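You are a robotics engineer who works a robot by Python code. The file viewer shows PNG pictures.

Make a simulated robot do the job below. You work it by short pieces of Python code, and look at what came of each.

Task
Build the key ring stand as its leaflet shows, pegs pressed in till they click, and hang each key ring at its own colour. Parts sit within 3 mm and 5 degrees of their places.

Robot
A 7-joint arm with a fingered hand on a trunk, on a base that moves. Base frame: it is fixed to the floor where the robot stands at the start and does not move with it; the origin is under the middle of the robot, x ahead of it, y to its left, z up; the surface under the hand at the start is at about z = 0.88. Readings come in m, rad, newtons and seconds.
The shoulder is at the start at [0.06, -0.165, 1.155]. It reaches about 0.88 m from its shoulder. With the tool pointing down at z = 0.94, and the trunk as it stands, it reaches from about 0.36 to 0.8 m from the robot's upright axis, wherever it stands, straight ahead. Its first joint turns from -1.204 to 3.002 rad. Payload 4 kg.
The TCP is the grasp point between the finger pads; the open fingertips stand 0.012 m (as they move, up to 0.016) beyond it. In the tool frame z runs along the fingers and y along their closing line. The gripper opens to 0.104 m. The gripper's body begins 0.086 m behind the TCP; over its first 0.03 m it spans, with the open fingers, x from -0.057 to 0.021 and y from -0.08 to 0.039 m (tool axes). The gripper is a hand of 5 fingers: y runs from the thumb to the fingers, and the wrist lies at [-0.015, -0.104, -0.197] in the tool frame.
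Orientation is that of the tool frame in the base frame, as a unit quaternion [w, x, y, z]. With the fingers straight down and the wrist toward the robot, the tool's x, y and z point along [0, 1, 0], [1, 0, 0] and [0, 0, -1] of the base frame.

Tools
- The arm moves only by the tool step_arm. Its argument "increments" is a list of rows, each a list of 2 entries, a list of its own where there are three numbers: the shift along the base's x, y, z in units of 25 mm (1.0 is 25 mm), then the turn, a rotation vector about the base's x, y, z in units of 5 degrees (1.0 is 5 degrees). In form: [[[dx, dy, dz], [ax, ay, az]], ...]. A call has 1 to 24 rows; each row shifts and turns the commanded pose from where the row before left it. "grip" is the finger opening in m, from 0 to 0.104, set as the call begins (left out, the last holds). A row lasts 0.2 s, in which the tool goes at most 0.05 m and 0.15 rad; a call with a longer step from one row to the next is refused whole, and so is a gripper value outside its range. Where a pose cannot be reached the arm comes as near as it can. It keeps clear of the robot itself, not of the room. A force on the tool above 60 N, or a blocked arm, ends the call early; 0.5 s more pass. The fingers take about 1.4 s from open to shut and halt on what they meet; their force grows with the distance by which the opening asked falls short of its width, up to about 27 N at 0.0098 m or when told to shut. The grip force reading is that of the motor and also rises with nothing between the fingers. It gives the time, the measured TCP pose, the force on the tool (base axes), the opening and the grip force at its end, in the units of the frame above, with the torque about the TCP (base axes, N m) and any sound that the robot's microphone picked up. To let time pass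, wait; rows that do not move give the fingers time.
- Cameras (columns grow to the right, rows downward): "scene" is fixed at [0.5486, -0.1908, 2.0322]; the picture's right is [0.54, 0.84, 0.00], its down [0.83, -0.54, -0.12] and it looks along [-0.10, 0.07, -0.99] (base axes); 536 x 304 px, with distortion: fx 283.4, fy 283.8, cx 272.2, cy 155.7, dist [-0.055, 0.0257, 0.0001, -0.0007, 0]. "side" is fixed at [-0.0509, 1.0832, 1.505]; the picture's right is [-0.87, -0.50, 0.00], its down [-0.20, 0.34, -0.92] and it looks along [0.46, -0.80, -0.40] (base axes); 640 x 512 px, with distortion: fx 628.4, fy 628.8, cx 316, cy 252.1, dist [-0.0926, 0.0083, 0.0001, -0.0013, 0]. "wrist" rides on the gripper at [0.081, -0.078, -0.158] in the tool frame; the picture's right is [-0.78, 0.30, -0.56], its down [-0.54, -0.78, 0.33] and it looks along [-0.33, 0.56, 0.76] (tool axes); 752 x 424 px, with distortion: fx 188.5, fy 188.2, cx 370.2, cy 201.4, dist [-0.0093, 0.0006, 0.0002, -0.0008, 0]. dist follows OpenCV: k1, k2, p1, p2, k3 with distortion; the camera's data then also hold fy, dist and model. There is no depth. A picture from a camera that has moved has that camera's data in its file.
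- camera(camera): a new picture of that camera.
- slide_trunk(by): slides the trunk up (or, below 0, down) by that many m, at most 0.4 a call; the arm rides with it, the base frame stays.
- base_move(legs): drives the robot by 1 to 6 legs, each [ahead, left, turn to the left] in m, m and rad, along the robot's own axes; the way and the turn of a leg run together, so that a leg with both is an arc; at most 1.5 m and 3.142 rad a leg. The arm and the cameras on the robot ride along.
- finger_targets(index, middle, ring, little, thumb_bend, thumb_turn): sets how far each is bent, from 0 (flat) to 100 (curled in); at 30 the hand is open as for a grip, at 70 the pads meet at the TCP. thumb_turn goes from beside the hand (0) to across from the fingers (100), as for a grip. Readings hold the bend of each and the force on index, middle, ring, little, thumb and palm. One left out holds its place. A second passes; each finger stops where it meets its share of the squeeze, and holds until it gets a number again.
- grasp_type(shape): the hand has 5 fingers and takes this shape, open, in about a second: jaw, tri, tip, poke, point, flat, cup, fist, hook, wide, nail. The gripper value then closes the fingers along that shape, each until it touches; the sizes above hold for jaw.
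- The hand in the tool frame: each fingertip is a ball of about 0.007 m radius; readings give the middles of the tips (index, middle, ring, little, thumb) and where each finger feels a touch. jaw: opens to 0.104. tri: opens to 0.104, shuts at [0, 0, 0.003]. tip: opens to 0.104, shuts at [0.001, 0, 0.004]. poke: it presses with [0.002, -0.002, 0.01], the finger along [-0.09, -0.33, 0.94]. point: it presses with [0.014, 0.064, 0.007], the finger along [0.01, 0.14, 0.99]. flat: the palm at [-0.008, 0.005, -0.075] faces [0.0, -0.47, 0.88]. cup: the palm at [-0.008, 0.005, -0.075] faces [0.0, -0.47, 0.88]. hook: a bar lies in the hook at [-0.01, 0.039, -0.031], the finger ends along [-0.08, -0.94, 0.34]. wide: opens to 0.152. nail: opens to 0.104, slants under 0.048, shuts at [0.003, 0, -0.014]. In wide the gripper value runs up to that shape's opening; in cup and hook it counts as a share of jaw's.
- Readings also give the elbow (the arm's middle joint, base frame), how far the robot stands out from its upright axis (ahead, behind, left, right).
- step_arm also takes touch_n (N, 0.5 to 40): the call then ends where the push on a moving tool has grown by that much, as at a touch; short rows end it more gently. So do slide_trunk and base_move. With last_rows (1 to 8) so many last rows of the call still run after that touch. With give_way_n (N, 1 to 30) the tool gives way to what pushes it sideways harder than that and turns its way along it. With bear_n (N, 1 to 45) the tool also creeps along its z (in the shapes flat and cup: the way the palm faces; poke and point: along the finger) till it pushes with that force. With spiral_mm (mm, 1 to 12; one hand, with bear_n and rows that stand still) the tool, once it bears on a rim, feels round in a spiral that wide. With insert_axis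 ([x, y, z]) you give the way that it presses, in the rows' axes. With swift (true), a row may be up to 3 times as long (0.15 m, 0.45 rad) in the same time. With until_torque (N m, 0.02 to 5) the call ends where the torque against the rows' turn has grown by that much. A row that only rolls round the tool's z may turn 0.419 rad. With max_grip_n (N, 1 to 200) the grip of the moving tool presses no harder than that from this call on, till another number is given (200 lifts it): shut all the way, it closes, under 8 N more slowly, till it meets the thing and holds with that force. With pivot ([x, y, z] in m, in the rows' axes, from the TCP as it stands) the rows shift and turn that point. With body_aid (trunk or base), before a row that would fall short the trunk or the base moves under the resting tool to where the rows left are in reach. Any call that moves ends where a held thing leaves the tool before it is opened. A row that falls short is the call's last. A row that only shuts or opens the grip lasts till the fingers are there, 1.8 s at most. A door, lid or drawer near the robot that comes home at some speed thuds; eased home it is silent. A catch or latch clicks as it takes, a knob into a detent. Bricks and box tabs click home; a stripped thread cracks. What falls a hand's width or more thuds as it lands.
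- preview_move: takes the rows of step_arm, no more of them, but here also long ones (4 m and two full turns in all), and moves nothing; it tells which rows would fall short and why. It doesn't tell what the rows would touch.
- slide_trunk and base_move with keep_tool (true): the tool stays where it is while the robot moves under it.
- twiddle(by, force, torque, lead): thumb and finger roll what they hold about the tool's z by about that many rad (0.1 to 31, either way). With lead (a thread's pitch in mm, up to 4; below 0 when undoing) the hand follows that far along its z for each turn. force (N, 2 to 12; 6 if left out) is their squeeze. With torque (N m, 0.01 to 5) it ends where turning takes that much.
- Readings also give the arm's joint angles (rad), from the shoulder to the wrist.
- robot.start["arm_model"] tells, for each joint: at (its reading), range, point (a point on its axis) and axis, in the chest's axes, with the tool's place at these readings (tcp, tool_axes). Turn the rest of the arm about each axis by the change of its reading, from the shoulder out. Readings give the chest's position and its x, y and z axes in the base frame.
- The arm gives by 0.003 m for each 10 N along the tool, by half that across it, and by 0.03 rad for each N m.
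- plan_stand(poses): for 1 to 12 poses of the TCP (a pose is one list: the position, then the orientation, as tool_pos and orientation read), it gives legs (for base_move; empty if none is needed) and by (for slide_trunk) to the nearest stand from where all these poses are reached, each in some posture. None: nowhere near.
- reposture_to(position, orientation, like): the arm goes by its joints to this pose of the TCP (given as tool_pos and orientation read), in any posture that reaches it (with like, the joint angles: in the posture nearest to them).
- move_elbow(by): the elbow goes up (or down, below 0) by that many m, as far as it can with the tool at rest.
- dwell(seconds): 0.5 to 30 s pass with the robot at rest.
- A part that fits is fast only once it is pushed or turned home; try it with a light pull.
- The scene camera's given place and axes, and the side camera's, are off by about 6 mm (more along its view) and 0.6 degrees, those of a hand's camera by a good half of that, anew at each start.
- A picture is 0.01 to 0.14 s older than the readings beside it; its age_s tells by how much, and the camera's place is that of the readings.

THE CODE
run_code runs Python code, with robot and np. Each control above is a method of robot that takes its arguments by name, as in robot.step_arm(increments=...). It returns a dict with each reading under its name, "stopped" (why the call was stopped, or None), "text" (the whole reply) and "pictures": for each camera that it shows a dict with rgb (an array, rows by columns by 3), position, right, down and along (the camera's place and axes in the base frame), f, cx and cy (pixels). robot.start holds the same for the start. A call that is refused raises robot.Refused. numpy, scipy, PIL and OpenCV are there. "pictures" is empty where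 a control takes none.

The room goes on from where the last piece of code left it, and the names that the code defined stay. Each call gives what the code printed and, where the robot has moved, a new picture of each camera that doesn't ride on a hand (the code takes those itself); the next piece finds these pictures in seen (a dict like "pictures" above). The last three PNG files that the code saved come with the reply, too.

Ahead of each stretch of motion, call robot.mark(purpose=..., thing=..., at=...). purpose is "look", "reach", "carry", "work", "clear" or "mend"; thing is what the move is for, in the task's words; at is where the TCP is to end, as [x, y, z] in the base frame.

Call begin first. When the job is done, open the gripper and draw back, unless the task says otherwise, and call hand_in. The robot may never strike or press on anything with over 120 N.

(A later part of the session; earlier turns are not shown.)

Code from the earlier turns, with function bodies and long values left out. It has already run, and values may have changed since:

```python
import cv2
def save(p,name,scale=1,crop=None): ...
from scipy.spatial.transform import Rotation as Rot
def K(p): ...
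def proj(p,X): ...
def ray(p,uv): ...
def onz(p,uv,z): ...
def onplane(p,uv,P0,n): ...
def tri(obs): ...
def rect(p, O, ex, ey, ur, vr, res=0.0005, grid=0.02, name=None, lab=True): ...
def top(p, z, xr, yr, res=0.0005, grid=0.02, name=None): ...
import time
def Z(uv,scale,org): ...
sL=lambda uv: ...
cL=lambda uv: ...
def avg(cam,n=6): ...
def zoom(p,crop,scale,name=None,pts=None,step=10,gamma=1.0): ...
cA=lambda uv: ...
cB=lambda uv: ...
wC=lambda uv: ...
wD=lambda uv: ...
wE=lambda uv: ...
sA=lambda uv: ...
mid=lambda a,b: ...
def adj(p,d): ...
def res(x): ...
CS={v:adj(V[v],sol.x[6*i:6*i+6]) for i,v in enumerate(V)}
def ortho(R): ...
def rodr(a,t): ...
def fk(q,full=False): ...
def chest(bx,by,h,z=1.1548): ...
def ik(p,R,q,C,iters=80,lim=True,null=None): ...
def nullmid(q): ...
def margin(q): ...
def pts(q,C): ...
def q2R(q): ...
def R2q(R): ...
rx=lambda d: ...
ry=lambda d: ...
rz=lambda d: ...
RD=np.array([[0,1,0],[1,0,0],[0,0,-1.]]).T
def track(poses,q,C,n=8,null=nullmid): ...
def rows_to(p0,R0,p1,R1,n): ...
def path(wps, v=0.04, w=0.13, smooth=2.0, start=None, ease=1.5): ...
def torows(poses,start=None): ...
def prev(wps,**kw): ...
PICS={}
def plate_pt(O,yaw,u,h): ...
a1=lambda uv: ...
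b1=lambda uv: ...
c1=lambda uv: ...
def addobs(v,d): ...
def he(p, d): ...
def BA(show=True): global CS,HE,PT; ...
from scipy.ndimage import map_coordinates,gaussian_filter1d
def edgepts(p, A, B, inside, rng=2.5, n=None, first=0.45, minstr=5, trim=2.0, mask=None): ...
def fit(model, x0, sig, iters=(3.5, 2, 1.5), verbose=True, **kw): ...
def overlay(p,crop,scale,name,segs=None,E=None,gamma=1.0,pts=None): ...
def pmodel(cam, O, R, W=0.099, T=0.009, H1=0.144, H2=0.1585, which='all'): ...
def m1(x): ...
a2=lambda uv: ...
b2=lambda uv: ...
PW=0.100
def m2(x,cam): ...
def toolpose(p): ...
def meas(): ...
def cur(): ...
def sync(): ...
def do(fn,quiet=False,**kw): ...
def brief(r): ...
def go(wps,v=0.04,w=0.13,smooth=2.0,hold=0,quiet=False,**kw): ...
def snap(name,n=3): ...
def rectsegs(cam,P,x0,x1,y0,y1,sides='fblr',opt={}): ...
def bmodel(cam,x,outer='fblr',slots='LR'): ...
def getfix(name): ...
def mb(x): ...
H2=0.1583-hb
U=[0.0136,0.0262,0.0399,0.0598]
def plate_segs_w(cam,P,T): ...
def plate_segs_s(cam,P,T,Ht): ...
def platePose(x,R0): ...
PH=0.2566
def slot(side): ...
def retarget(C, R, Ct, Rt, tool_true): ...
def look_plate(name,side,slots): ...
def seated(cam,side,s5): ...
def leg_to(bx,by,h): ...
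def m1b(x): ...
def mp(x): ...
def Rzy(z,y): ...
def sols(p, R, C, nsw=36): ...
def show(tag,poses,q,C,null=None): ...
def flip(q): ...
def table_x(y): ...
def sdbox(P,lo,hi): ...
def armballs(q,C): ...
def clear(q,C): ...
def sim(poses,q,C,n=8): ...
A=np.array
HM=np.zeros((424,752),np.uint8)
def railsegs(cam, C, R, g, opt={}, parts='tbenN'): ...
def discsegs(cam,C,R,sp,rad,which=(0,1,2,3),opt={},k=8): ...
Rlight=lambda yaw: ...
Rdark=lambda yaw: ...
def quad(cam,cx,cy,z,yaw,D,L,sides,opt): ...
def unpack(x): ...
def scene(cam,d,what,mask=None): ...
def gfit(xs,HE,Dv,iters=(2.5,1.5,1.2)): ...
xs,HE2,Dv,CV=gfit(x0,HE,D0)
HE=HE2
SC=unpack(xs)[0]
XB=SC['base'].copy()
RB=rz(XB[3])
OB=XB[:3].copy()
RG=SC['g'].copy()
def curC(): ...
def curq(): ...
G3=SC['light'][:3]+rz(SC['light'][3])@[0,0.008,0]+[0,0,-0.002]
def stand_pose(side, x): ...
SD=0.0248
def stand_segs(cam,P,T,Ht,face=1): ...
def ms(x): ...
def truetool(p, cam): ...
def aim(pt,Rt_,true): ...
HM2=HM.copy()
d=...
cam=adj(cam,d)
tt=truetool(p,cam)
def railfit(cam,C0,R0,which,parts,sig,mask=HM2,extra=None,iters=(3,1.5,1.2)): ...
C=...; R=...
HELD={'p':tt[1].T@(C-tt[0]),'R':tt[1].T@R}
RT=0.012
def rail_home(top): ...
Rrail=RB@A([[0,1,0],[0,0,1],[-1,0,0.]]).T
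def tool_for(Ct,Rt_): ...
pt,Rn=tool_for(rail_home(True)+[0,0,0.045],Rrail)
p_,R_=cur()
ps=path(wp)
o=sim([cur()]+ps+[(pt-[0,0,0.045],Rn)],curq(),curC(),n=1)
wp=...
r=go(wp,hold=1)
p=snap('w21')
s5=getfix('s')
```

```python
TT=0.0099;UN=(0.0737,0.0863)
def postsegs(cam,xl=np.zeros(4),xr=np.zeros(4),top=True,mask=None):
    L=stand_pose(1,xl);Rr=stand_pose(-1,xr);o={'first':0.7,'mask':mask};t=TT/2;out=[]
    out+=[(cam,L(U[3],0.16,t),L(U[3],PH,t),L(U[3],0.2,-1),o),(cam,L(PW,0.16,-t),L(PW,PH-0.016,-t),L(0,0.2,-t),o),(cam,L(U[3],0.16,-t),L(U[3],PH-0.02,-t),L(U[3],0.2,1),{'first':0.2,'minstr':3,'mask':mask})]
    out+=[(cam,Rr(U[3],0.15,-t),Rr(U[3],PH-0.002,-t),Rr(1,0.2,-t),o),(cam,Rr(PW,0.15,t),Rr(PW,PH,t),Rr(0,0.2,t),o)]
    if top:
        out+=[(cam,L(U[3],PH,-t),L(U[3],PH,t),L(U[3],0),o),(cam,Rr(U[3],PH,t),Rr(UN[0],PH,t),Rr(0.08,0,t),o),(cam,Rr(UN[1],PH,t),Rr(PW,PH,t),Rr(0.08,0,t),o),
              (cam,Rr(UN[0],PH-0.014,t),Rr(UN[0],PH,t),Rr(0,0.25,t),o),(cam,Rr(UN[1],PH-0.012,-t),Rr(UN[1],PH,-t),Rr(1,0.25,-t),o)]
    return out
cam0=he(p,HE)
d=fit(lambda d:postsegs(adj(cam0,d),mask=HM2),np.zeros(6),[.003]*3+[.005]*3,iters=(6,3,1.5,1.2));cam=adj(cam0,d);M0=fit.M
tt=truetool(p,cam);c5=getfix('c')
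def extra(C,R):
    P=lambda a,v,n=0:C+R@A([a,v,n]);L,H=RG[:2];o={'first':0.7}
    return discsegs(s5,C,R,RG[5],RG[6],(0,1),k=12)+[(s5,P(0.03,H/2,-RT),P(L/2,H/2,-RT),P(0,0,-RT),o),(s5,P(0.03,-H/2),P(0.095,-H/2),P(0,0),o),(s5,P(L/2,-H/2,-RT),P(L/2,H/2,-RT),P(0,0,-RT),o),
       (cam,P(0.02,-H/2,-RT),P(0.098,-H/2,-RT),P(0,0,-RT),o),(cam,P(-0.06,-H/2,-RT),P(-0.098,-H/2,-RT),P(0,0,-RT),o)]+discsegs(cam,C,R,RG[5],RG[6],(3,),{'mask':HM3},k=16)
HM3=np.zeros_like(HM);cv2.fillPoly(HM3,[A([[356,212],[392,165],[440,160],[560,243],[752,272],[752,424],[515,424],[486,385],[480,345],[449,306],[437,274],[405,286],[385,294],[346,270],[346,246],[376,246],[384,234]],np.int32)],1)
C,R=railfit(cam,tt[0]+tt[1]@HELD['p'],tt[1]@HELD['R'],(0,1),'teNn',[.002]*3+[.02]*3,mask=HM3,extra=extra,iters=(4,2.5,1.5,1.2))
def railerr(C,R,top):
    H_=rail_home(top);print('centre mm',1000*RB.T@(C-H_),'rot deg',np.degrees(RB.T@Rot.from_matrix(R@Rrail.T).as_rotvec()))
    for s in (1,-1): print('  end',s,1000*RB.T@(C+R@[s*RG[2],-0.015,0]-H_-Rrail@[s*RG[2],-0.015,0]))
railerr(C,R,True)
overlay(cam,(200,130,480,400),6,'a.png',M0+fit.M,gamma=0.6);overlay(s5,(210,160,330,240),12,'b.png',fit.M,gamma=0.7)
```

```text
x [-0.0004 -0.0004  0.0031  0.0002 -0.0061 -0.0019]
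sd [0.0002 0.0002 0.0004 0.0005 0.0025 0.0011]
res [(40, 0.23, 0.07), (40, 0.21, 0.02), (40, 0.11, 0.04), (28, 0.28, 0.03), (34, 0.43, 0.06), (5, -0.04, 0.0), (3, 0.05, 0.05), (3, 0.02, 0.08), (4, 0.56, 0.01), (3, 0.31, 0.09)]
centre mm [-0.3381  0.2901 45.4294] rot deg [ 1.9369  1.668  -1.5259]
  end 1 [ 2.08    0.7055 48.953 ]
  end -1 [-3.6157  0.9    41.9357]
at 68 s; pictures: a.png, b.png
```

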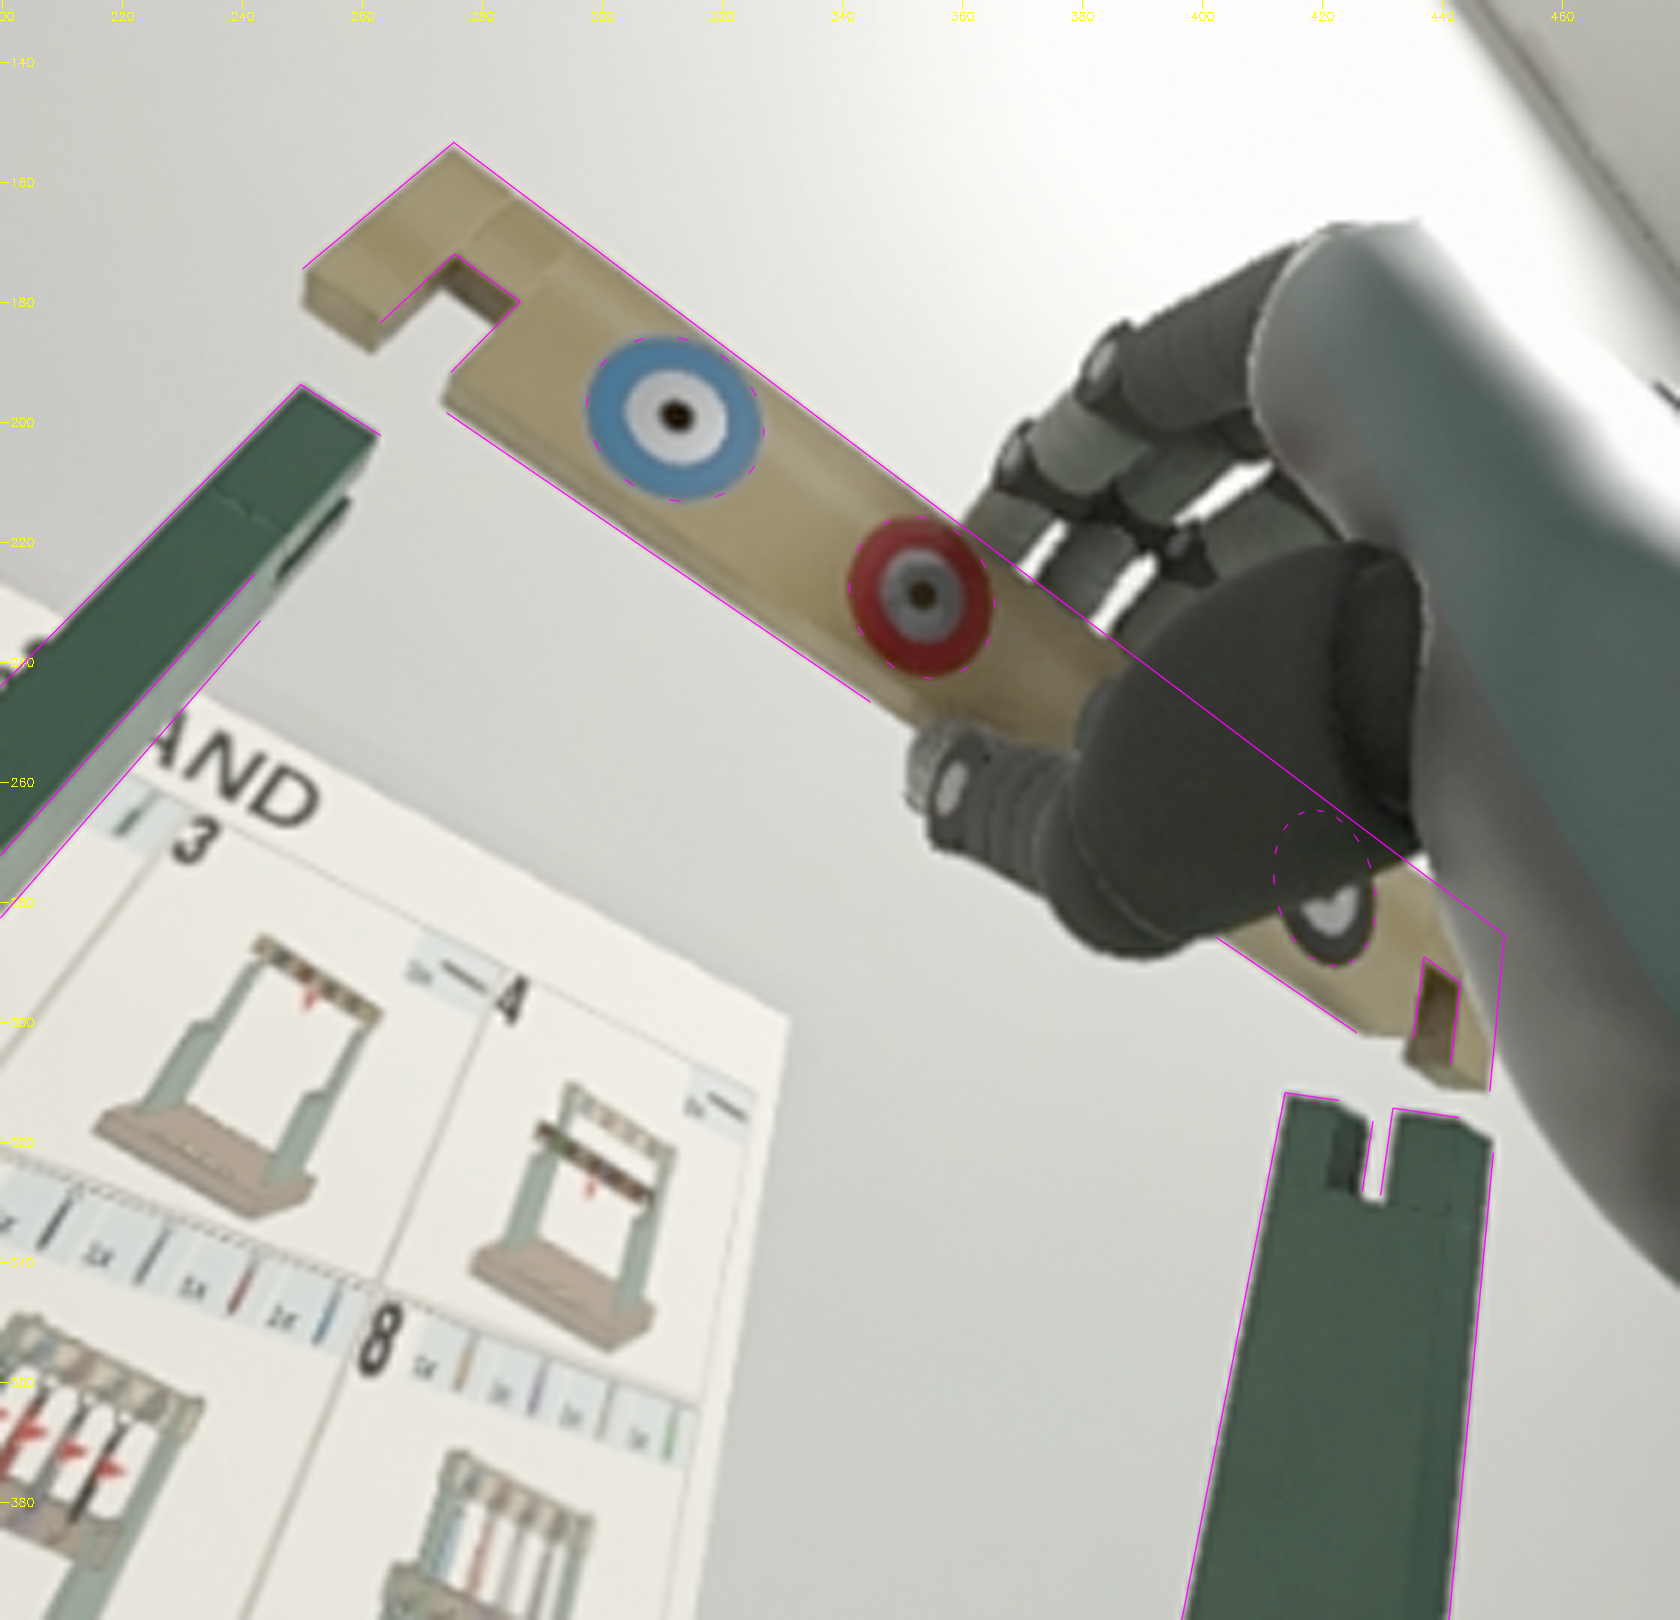

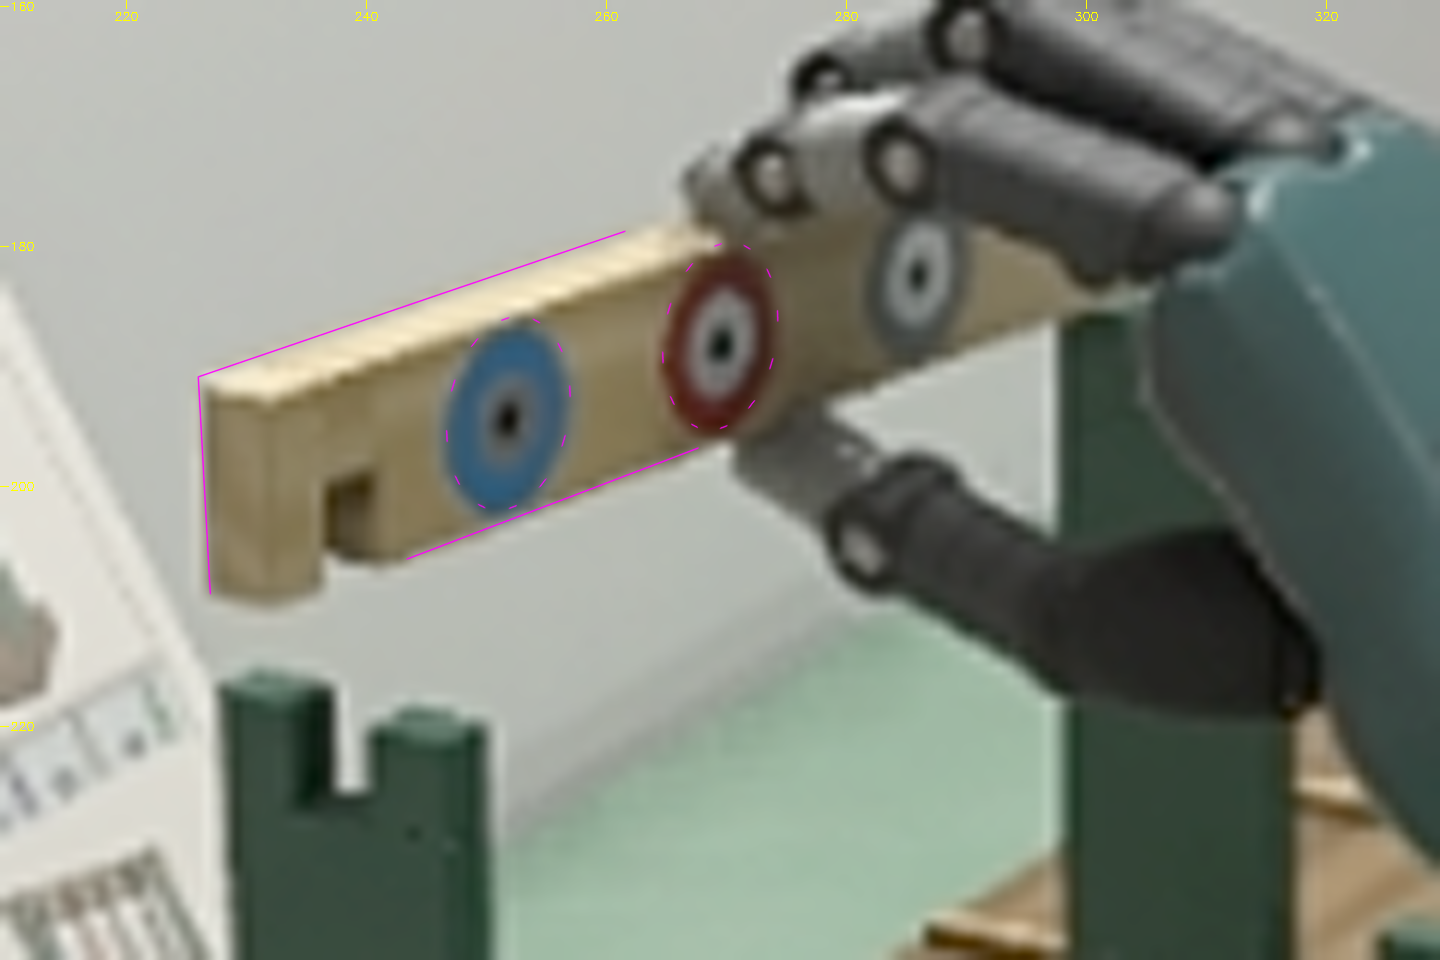

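```python
GAM=2.2
def edgepts(p,A_,B,inside,rng=2.5,n=None,first=0.45,minstr=5,trim=2.0,mask=None):
    A_=np.array(A_,float);B=np.array(B,float);im=p['rgb'];H,W=im.shape[:2]
    key=id(im)
    if edgepts.cache.get('k')!=key or edgepts.cache['im'] is not im:
        f=im.astype(np.float32);edgepts.cache={'k':key,'im':im,'f':np.dstack([f,255*(f/255)**GAM])}
    F=edgepts.cache['f']
    L=np.linalg.norm(proj(p,A_)-proj(p,B));n=n or int(np.clip(L/3,2,40));m=min(0.35,trim/max(L,1e-6))
    ss=np.linspace(m,1-m,n) if n>1 else A([0.5]);X=A_+ss[:,None]*(B-A_);uv=proj(p,X);t=proj(p,X+1e-3*(B-A_))-uv;t/=np.linalg.norm(t,axis=1)[:,None]+1e-12
    nn=np.c_[-t[:,1],t[:,0]];ins=np.array(inside,float)-A_;d=(B-A_)/np.linalg.norm(B-A_);ins-=d*np.dot(ins,d);ins*=0.001/np.linalg.norm(ins)
    sg=np.sign(((proj(p,X+ins)-uv)*nn).sum(1));nn*=-sg[:,None]
    ds=np.arange(-rng-2,rng+2.01,0.125);out=[];ks=(-1,0,1) if n>1 else (0,)
    for s,u,tt,nv in zip(ss,uv,t,nn):
        if not(4<u[0]<W-5 and 4<u[1]<H-5): continue
        if mask is not None and mask[int(u[1]),int(u[0])]: continue
        pr=0
        for k in ks:
            c=u+k*tt+ds[:,None]*nv
            pr=pr+np.stack([map_coordinates(F[...,ch],[c[:,1],c[:,0]],order=1) for ch in range(6)],-1)/len(ks)
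        G=gaussian_filter1d(pr,4,axis=0,order=1,mode='nearest')*8;g=np.linalg.norm(G[:,:3],axis=1);gl=np.linalg.norm(G[:,3:],axis=1)
        pk=[i for i in range(16,len(ds)-16) if g[i]>=g[i-1] and g[i]>g[i+1]]
        if not pk: continue
        mx=max(g[i] for i in pk)
        if mx<minstr: continue
        i=[i for i in pk if g[i]>=first*mx][0];j=i-5+int(np.argmax(gl[i-5:i+6]))
        if abs(j-i)<5: i=j;g=gl
        off=ds[i]+0.125*0.5*(g[i-1]-g[i+1])/(g[i-1]-2*g[i]+g[i+1]-1e-9)
        out.append((s,u+off*nv,nv))
    return out
edgepts.cache={}
d=fit(lambda d:postsegs(adj(cam0,d),mask=HM2),d,[.003]*3+[.005]*3,iters=(2,1.2))
x=fit(ms,np.zeros(8),[.01,.0005,.0003,.0003]*2,iters=(2,1.5))
t=time.time();xs,HE2,Dv,CV=gfit(xs,HE,Dv,iters=(1.5,));print(time.time()-t)
```

```text
x [ 0.0001 -0.      0.0031  0.0011 -0.006  -0.0041]
sd [0.0002 0.0002 0.0003 0.0005 0.0017 0.001 ]
res [(40, -0.01, 0.04), (40, 0.04, 0.02), (40, -0.01, 0.02), (28, 0.15, 0.09), (34, 0.12, 0.07), (5, -0.02, 0.03), (3, 0.1, 0.0), (3, 0.02, 0.13), (4, 0.18, 0.05), (3, 0.05, 0.02)]
x [ 0.0013  0.      0.0001 -0.0001 -0.0004  0.     -0.0002 -0.0002]
sd [0.0016 0.0005 0.0002 0.0003 0.0025 0.0005 0.0003 0.0003]
res [(38, 0.14, 0.11), (18, 0.04, 0.08), (22, 0.14, 0.14), (33, 0.1, 0.1), (8, 0.01, 0.11), (17, 0.15, 0.22)]
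w0 [ 0.0005 -0.0004 -0.0001  0.0003 -0.0012 -0.0001] 470 0.1
w1 [ 0.0003  0.0002 -0.001   0.001   0.0001 -0.    ] 191 0.07
w2 [ 0.0001 -0.0003 -0.0001  0.0007 -0.0006 -0.0003] 220 0.08
w3 [-0.0009  0.      0.     -0.      0.0008  0.0008] 183 0.08
w5 [-0.0009  0.0002 -0.0008 -0.0001  0.0015  0.0001] 142 0.1
w6 [ 0.0004  0.0006 -0.      0.0003 -0.0008 -0.0002] 71 0.12
w9 [-0.0001  0.0014  0.0004  0.0001  0.0009  0.0003] 321 0.07
w10 [ 0.      0.001  -0.0004  0.0015  0.     -0.0002] 36 0.12
w11 [-0.0005 -0.0005  0.0007 -0.0008  0.0003 -0.0002] 35 0.16
w12 [ 0.      0.0001 -0.0005  0.0001  0.0004  0.0011] 208 0.07
w13 [ 0.001  -0.0003  0.0007 -0.0003 -0.002  -0.0012] 158 0.08
w16 [ 0.0005 -0.0008  0.0003 -0.0015 -0.0007  0.0008] 62 0.09
w17 [-0.0003 -0.0005  0.0004 -0.002   0.0004 -0.    ] 308 0.1
s [-0.0034  0.0007  0.0005  0.0007  0.0018 -0.0025] 292 0.08
c [ 0.0019 -0.0007  0.0133  0.0053 -0.0048  0.0101] 168 0.09
HE [ 0.0007  0.0011  0.0017 -0.001  -0.0001 -0.0062] [0.0009 0.0013 0.001  0.0013 0.0011 0.0011]
base [ 0.4912  0.2038  0.9136 -2.2821  0.16    0.2591  0.0121  0.1012  0.0111  0.1047] [0.0016 0.0006 0.0006 0.0759 0.0003 0.0005 0.0002 0.0003 0.0001 0.0002]
light [ 0.5959 -0.1316  0.9097  8.9424] [0.0015 0.0007 0.0007 0.0712]
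dark [ 0.6132 -0.3887 -0.      7.3118] [0.0016 0.0009 0.0001 0.1256]
g [0.2431 0.03   0.1049 0.011  0.0151 0.048  0.0134] [0.0005 0.0001 0.0002 0.0001 0.0001 0.0001 0.0001]
tray [ 0.5929 -0.2514  0.8913  1.9723  0.3397  0.5581] [0.0016 0.0008 0.0008 0.0717 0.0007 0.001 ]
mat [ 0.4985 -0.123   0.893   1.7     0.133   0.289 ] [0.005 0.005 0.005 0.5   0.005 0.005]
br [ 0.464  -0.4142  0.9001  2.0297  0.0237  0.18  ] [0.0016 0.0016 0.0009 0.1053 0.0002 0.0028]
si [ 0.5241 -0.4119] [0.0016 0.0016]
14.239811182022095
at 68 s; pictures: none, as the robot has not moved
```

```python
HE=HE2;SC=unpack(xs)[0];XB=SC['base'].copy();RB=rz(XB[3]);OB=XB[:3].copy();CS['s']=CV['s'];CS['c']=CV['c'];RG=SC['g'].copy();PW=0.1002;TT=0.010
s5=getfix('s')
def look_top(name,d0,refit=False):
    global cam,s5
    p=PICS[name] if refit else snap(name);s5=getfix('s');cam0=he(p,HE)
    d=fit(lambda d:postsegs(adj(cam0,d),mask=HM3,top=look_top.top),d0,look_top.sig,iters=(3,1.5,1.2),verbose=look_top.v);cam=adj(cam0,d);M0=fit.M
    tt=truetool(p,cam)
    C,R=railfit(cam,tt[0]+tt[1]@HELD['p'],tt[1]@HELD['R'],(0,1),look_top.parts,[.002]*3+[.02]*3,mask=HM3,extra=extra,iters=(3,1.5,1.2))
    railerr(C,R,True);overlay(cam,(200,130,480,400),6,'a.png',M0+fit.M,gamma=0.6);overlay(s5,(210,160,330,260),10,'b.png',fit.M,gamma=0.7)
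    HELD.update(p=tt[1].T@(C-tt[0]),R=tt[1].T@R);return d,tt,C,R
look_top.top=True;look_top.v=True;look_top.parts='teNn';look_top.sig=[.003]*3+[.005]*3
HELD={'p':tt[1].T@(C-tt[0]),'R':tt[1].T@R}
d,tt,C,R=look_top('w21',d,True)
def mt(x):
    global RT
    RT=x[0];return extra(C,R)
RT=fit(mt,[0.012],[0.002],iters=(1.5,),verbose=False)[0];print('rail thickness',RT)
def mn(x):
    global UN,PH
    UN=(x[0],x[1]);PH=x[2];return postsegs(cam,mask=HM3)
xx=fit(mn,[0.0737,0.0863,PH],[.001,.001,.0002],iters=(1.5,),verbose=False);mn(xx);print(xx)
d,tt,C,R=look_top('w21',d,True)
```

```text
x [ 0.0003 -0.0005  0.0029  0.0007 -0.0065 -0.0031]
sd [0.0002 0.0002 0.0003 0.0005 0.002  0.001 ]
res [(40, 0.12, 0.06), (40, 0.14, 0.02), (40, 0.06, 0.02), (28, 0.23, 0.1), (34, 0.27, 0.07), (5, 0.0, 0.03), (3, 0.1, 0.01), (3, -0.0, 0.12), (4, 0.2, 0.05), (3, 0.09, 0.04)]
centre mm [-0.6042  0.3749 44.8347] rot deg [ 1.9723  1.1148 -1.5155]
  end 1 [ 1.9205  0.7962 48.4303]
  end -1 [-3.6987  0.9936 41.2625]
rail thickness 0.011608593404824445
[0.0735 0.0864 0.2566]
x [ 0.0003 -0.0005  0.0028  0.0007 -0.007  -0.003 ]
sd [0.0002 0.0002 0.0003 0.0005 0.0019 0.001 ]
res [(40, 0.12, 0.06), (40, 0.14, 0.02), (40, 0.06, 0.02), (28, 0.22, 0.1), (34, 0.28, 0.07), (5, -0.0, 0.03), (3, 0.09, 0.04), (3, 0.01, 0.11), (4, 0.04, 0.05), (3, 0.0, 0.03)]
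centre mm [-0.8063  0.3989 44.7621] rot deg [ 2.0171  1.179  -1.5537]
  end 1 [ 1.7747  0.8276 48.4382]
  end -1 [-3.9901  1.0344 41.1109]
at 68 s; pictures: a.png, b.png
```

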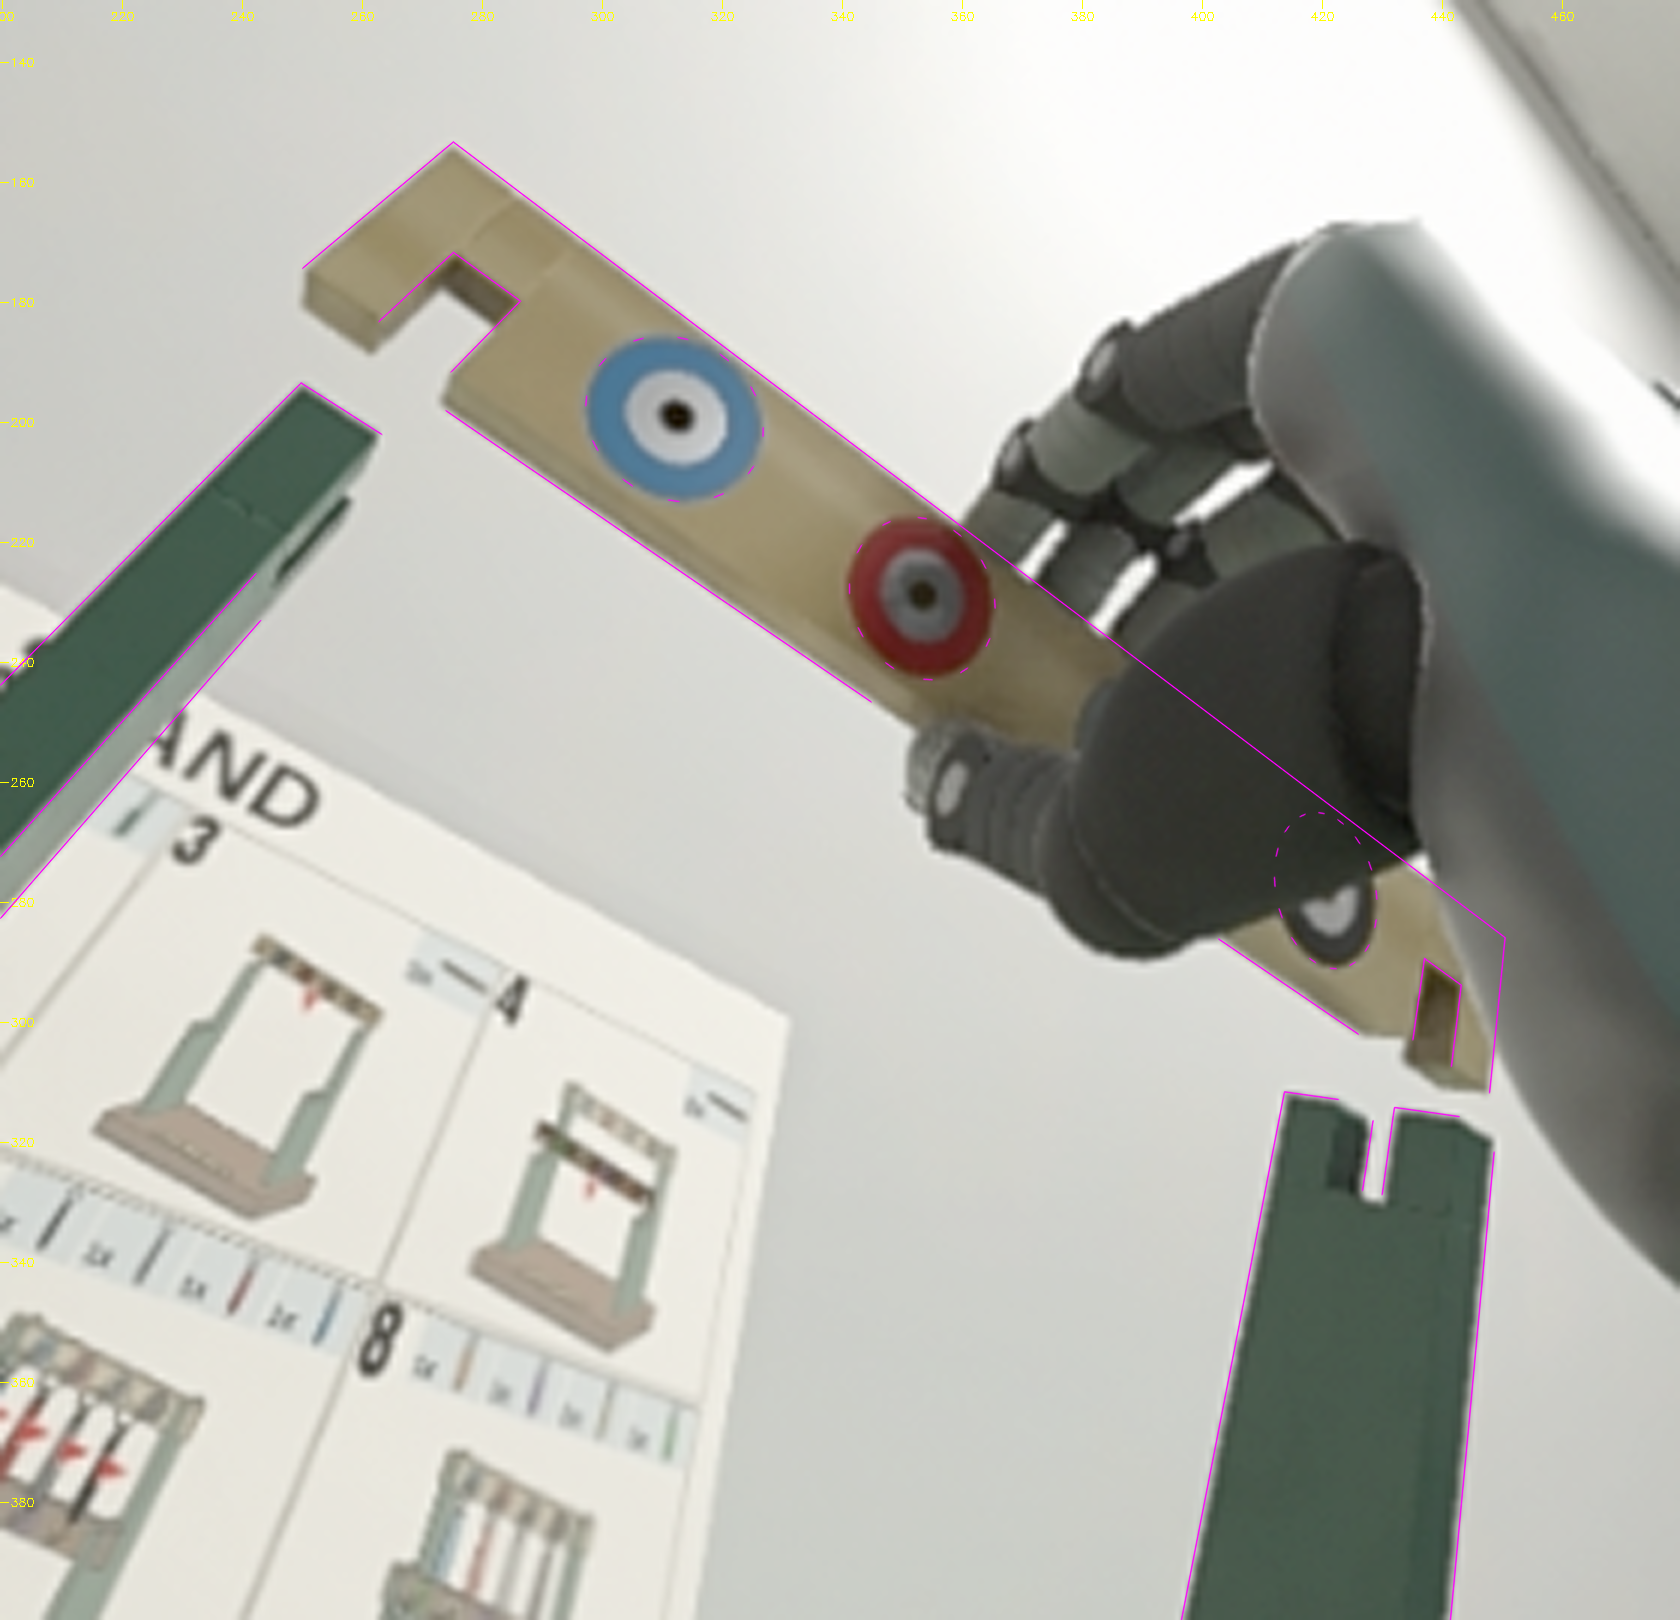

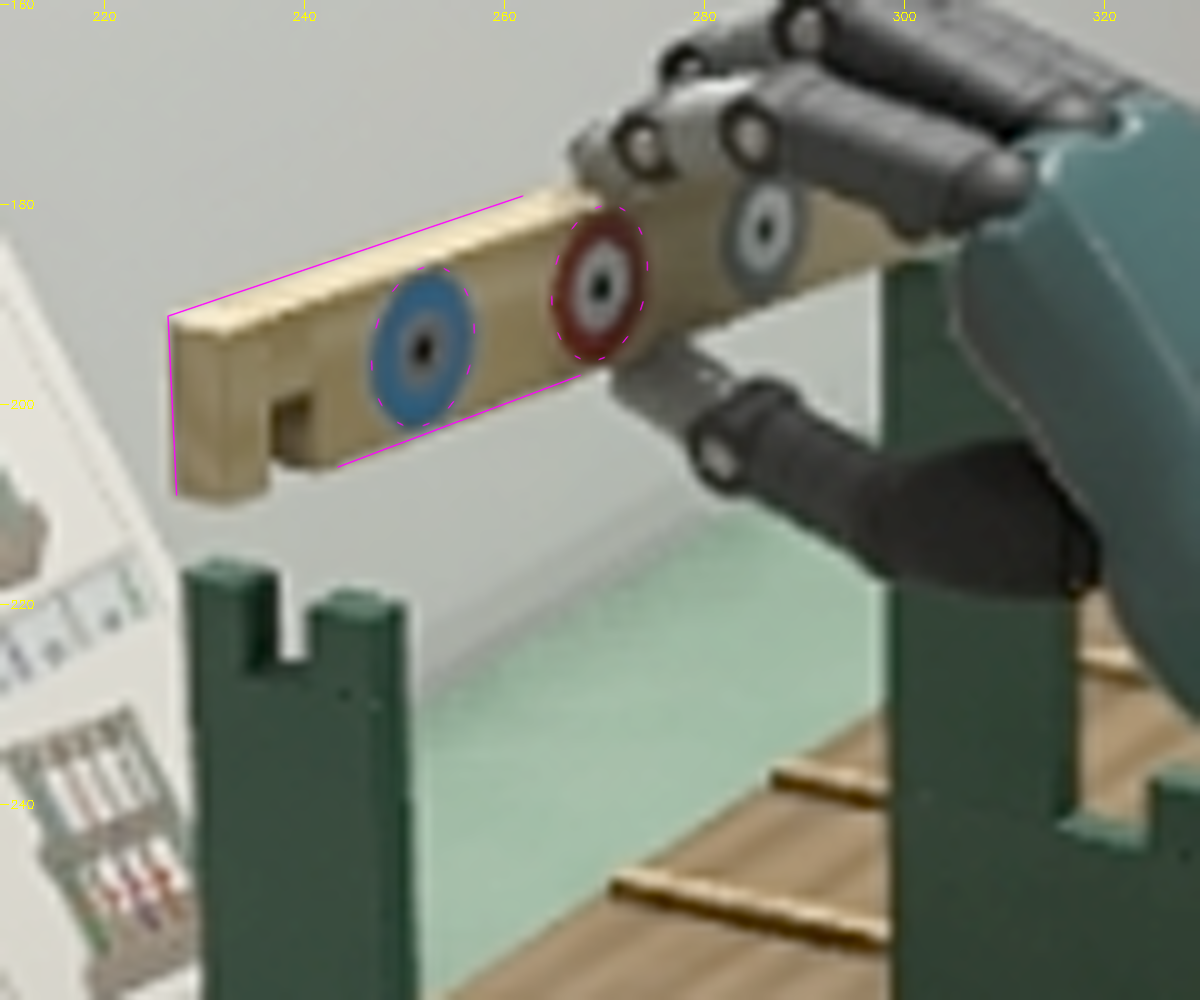

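```python
RT=0.0118;PW=0.100;TT=0.0099;U[3]=0.0599;Rrail=RB@A([[0,1,0],[0,0,1],[-1,0,0.]]).T
pt,Rn=retarget(C,R,rail_home(True)+[0,0,0.033],Rrail,tt[0])
robot.mark(purpose='work',thing='light top rail into the posts\' notches',at=(pt-[0,0,0.033]).tolist())
r=go([(pt,Rn)],v=0.006,w=0.02,smooth=1,hold=1)
look_top.top=False;look_top.sig=[.001]*3+[.002]*3
d,tt,C,R=look_top('w22',d)
```

```text
t 69.5 | stopped None | tool_pos [0.5307, 0.2136, 1.1626] | ft_force [0.1, -0.5, 0.6] | moment [-0.08, -0.02, -0.04] | width 0.0222 | grip_force 19.8 | finger forces [10.8, 3.9, 3.6, 0.0, 17.9, 0.1] | joint angles [1.281, 0.04, -1.557, 1.58, -0.965, -1.501, 1.497] | elbow [0.3046, -0.1243, 1.0602]
    touch : [[0.0053, 0.0143, 0.0044], [-0.0097, 0.0126, 0.0028], [-0.0256, 0.0107, 0.0002], None, [0.0003, -0.0159, 0.003]]
   err mm [-0.6  2.  -1.8] deg [ 0.17  0.02 -0.27]
x [-0.0006  0.0005  0.0028  0.0017  0.0016 -0.0062]
sd [0.0002 0.0002 0.001  0.0006 0.002  0.0013]
res [(37, 0.06, 0.05), (40, 0.15, 0.04), (40, -0.01, 0.03), (31, 0.21, 0.15), (37, 0.24, 0.07)]
centre mm [ 1.2737  1.2149 32.0407] rot deg [ 1.3856 -0.2356 -1.6582]
  end 1 [ 4.3717  1.5021 34.5886]
  end -1 [-1.6905  1.6513 29.502 ]
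at 70 s; pictures: scene, side, a.png, b.png
```

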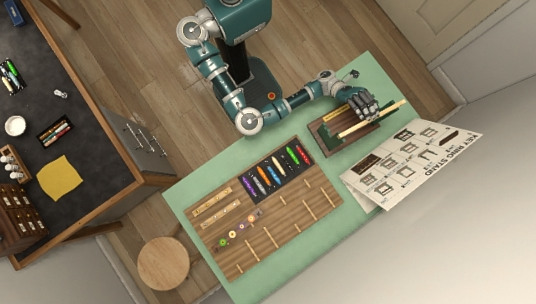

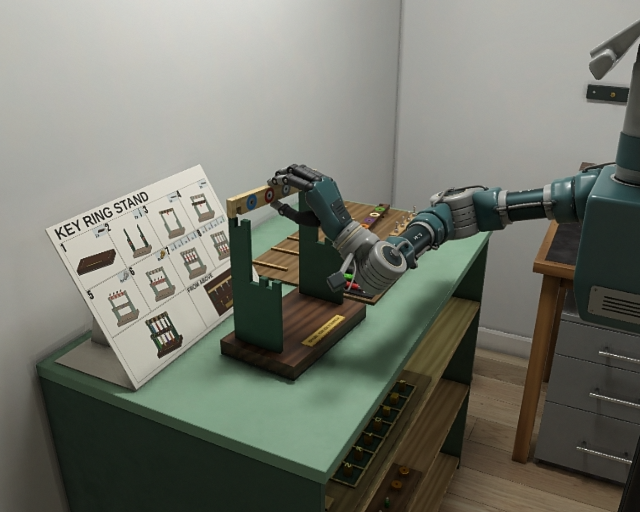

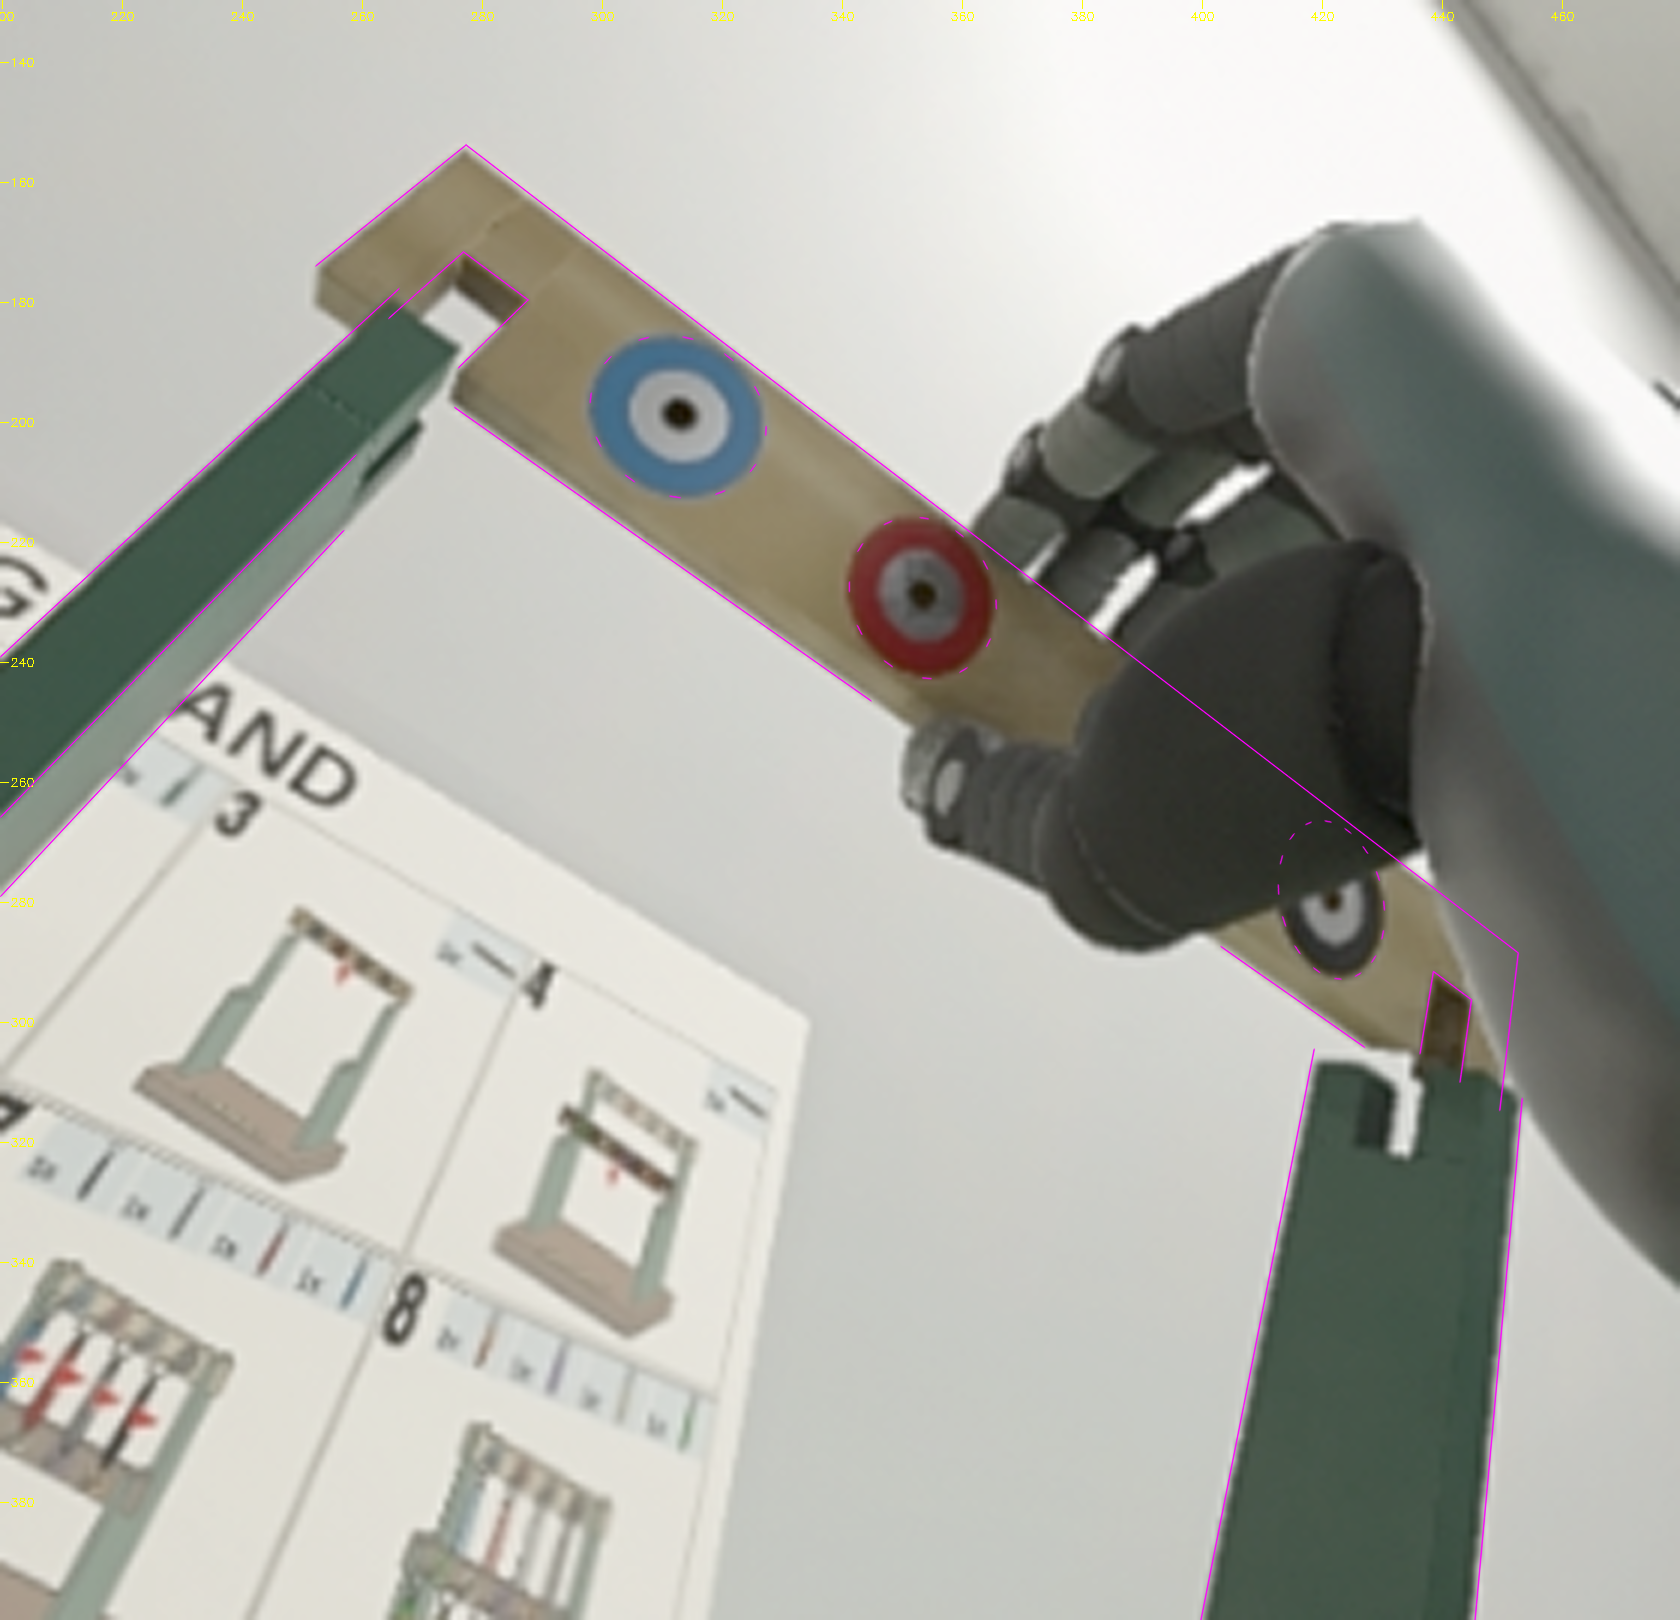

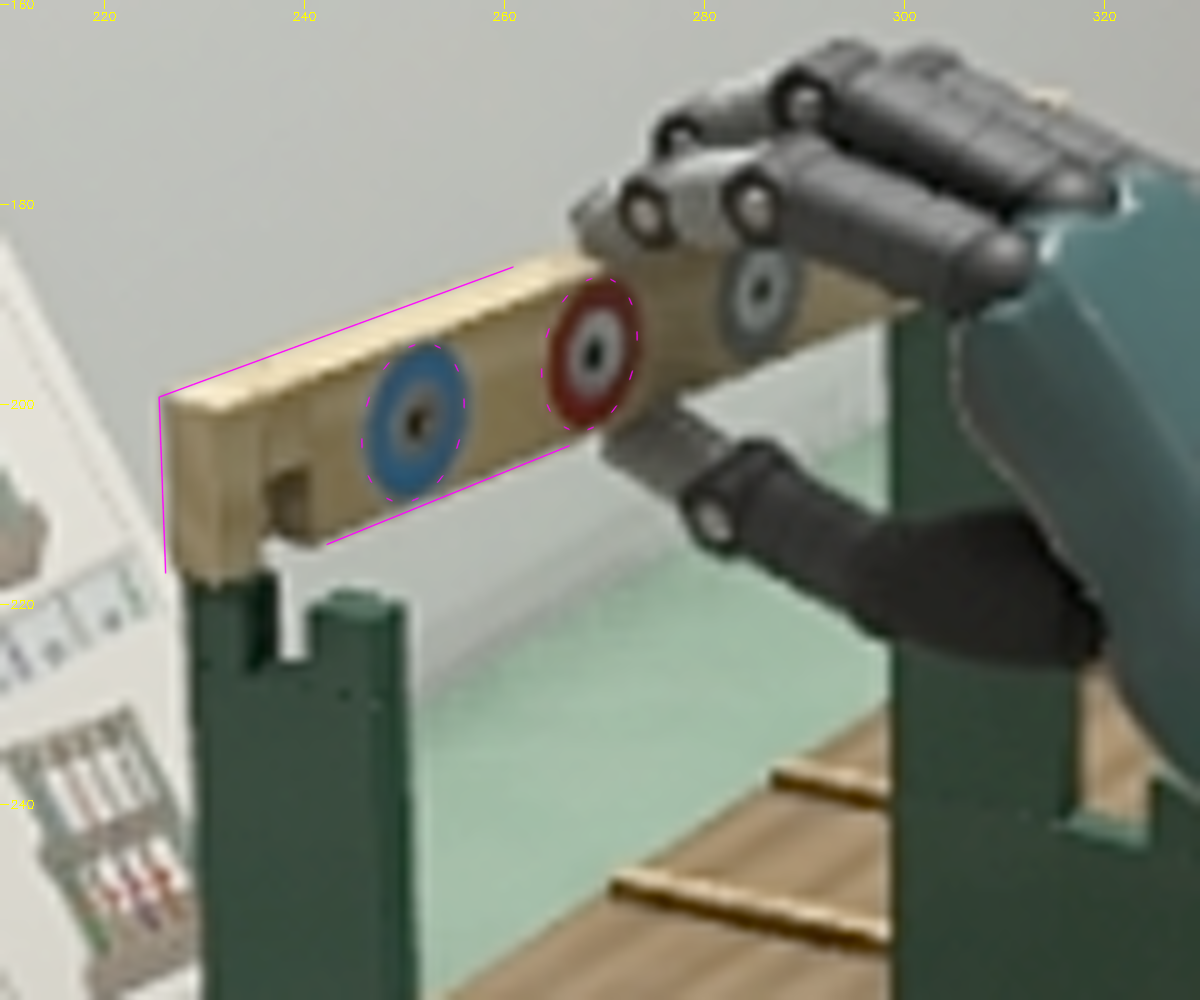

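```python
h0=dict(HELD)
look_top.top=True;look_top.sig=[.002]*3+[.004]*3
HM3[296:312,428:460]=HM3[296:312,428:460]
d,tt,C,R=look_top('w23',d+[0,0,0.0015,0,0,0])
print(np.degrees(Rot.from_matrix(HELD['R']@h0['R'].T).as_rotvec()),HELD['p']-h0['p'])
print(np.abs(PICS['w23']['rgb'].astype(float)-PICS['w22']['rgb'])[140:320,240:460].max(),PICS['w22']['position'],PICS['w23']['position'])
r=do('dwell',seconds=0.5)
d,tt,C,R=look_top('w24',d)
print(np.degrees(Rot.from_matrix(HELD['R']@h0['R'].T).as_rotvec()),HELD['p']-h0['p'])
```

```text
x [-0.0005  0.0006  0.0047  0.0015  0.0038 -0.007 ]
sd [0.0002 0.0002 0.0003 0.0006 0.0018 0.0011]
res [(38, 0.08, 0.04), (40, 0.14, 0.03), (40, 0.02, 0.03), (30, 0.2, 0.12), (36, 0.25, 0.08), (4, -0.0, 0.06), (2, -0.08, 0.14), (2, 0.09, 0.03), (3, -0.02, 0.04), (3, -0.22, 0.06)]
centre mm [ 0.9541  1.1837 33.2973] rot deg [ 1.173   0.1346 -1.3763]
  end 1 [ 3.4453  1.4389 35.4454]
  end -1 [-1.6003  1.5434 31.1555]
[ 0.2126  0.3596 -0.1833] [-0.     -0.0003 -0.0005]
10.0 [0.3756 0.2886 1.0732] [0.3756 0.2886 1.0732]
t 70.0 | stopped None | tool_pos [0.5309, 0.2137, 1.1631] | ft_force [-0.4, 0.4, 0.5] | moment [-0.05, 0.0, -0.04] | width 0.0223 | grip_force 19.5 | finger forces [11.0, 3.8, 3.2, 0.1, 17.9, 0.1] | joint angles [1.281, 0.04, -1.555, 1.581, -0.963, -1.499, 1.494] | elbow [0.3052, -0.1256, 1.0601]
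    mean force : [-0.09, 0.12, -0.04]
    touch : [[0.0052, 0.0149, 0.0049], [-0.0104, 0.0129, 0.0033], [-0.0262, 0.011, -0.0002], None, [-0.0003, -0.0157, 0.003]]
x [-0.0003  0.0011  0.0034  0.001   0.0021 -0.0013]
sd [0.0002 0.0002 0.0003 0.0006 0.0018 0.0012]
res [(39, 0.09, 0.06), (40, 0.17, 0.04), (40, 0.0, 0.03), (30, 0.24, 0.12), (36, 0.25, 0.08), (4, 0.03, 0.1), (1, -0.19, 0.0), (2, -0.03, 0.05), (3, 0.13, 0.02), (3, -0.16, 0.06)]
centre mm [ 1.0771  0.9812 32.9277] rot deg [ 0.9086  0.183  -1.2832]
  end 1 [ 3.3844  1.1801 34.5897]
  end -1 [-1.3207  1.2591 31.2696]
[ 0.242   0.303  -0.2873] [-0.0002 -0.0003 -0.0006]
at 70 s; pictures: scene, side, a.png, b.png
```

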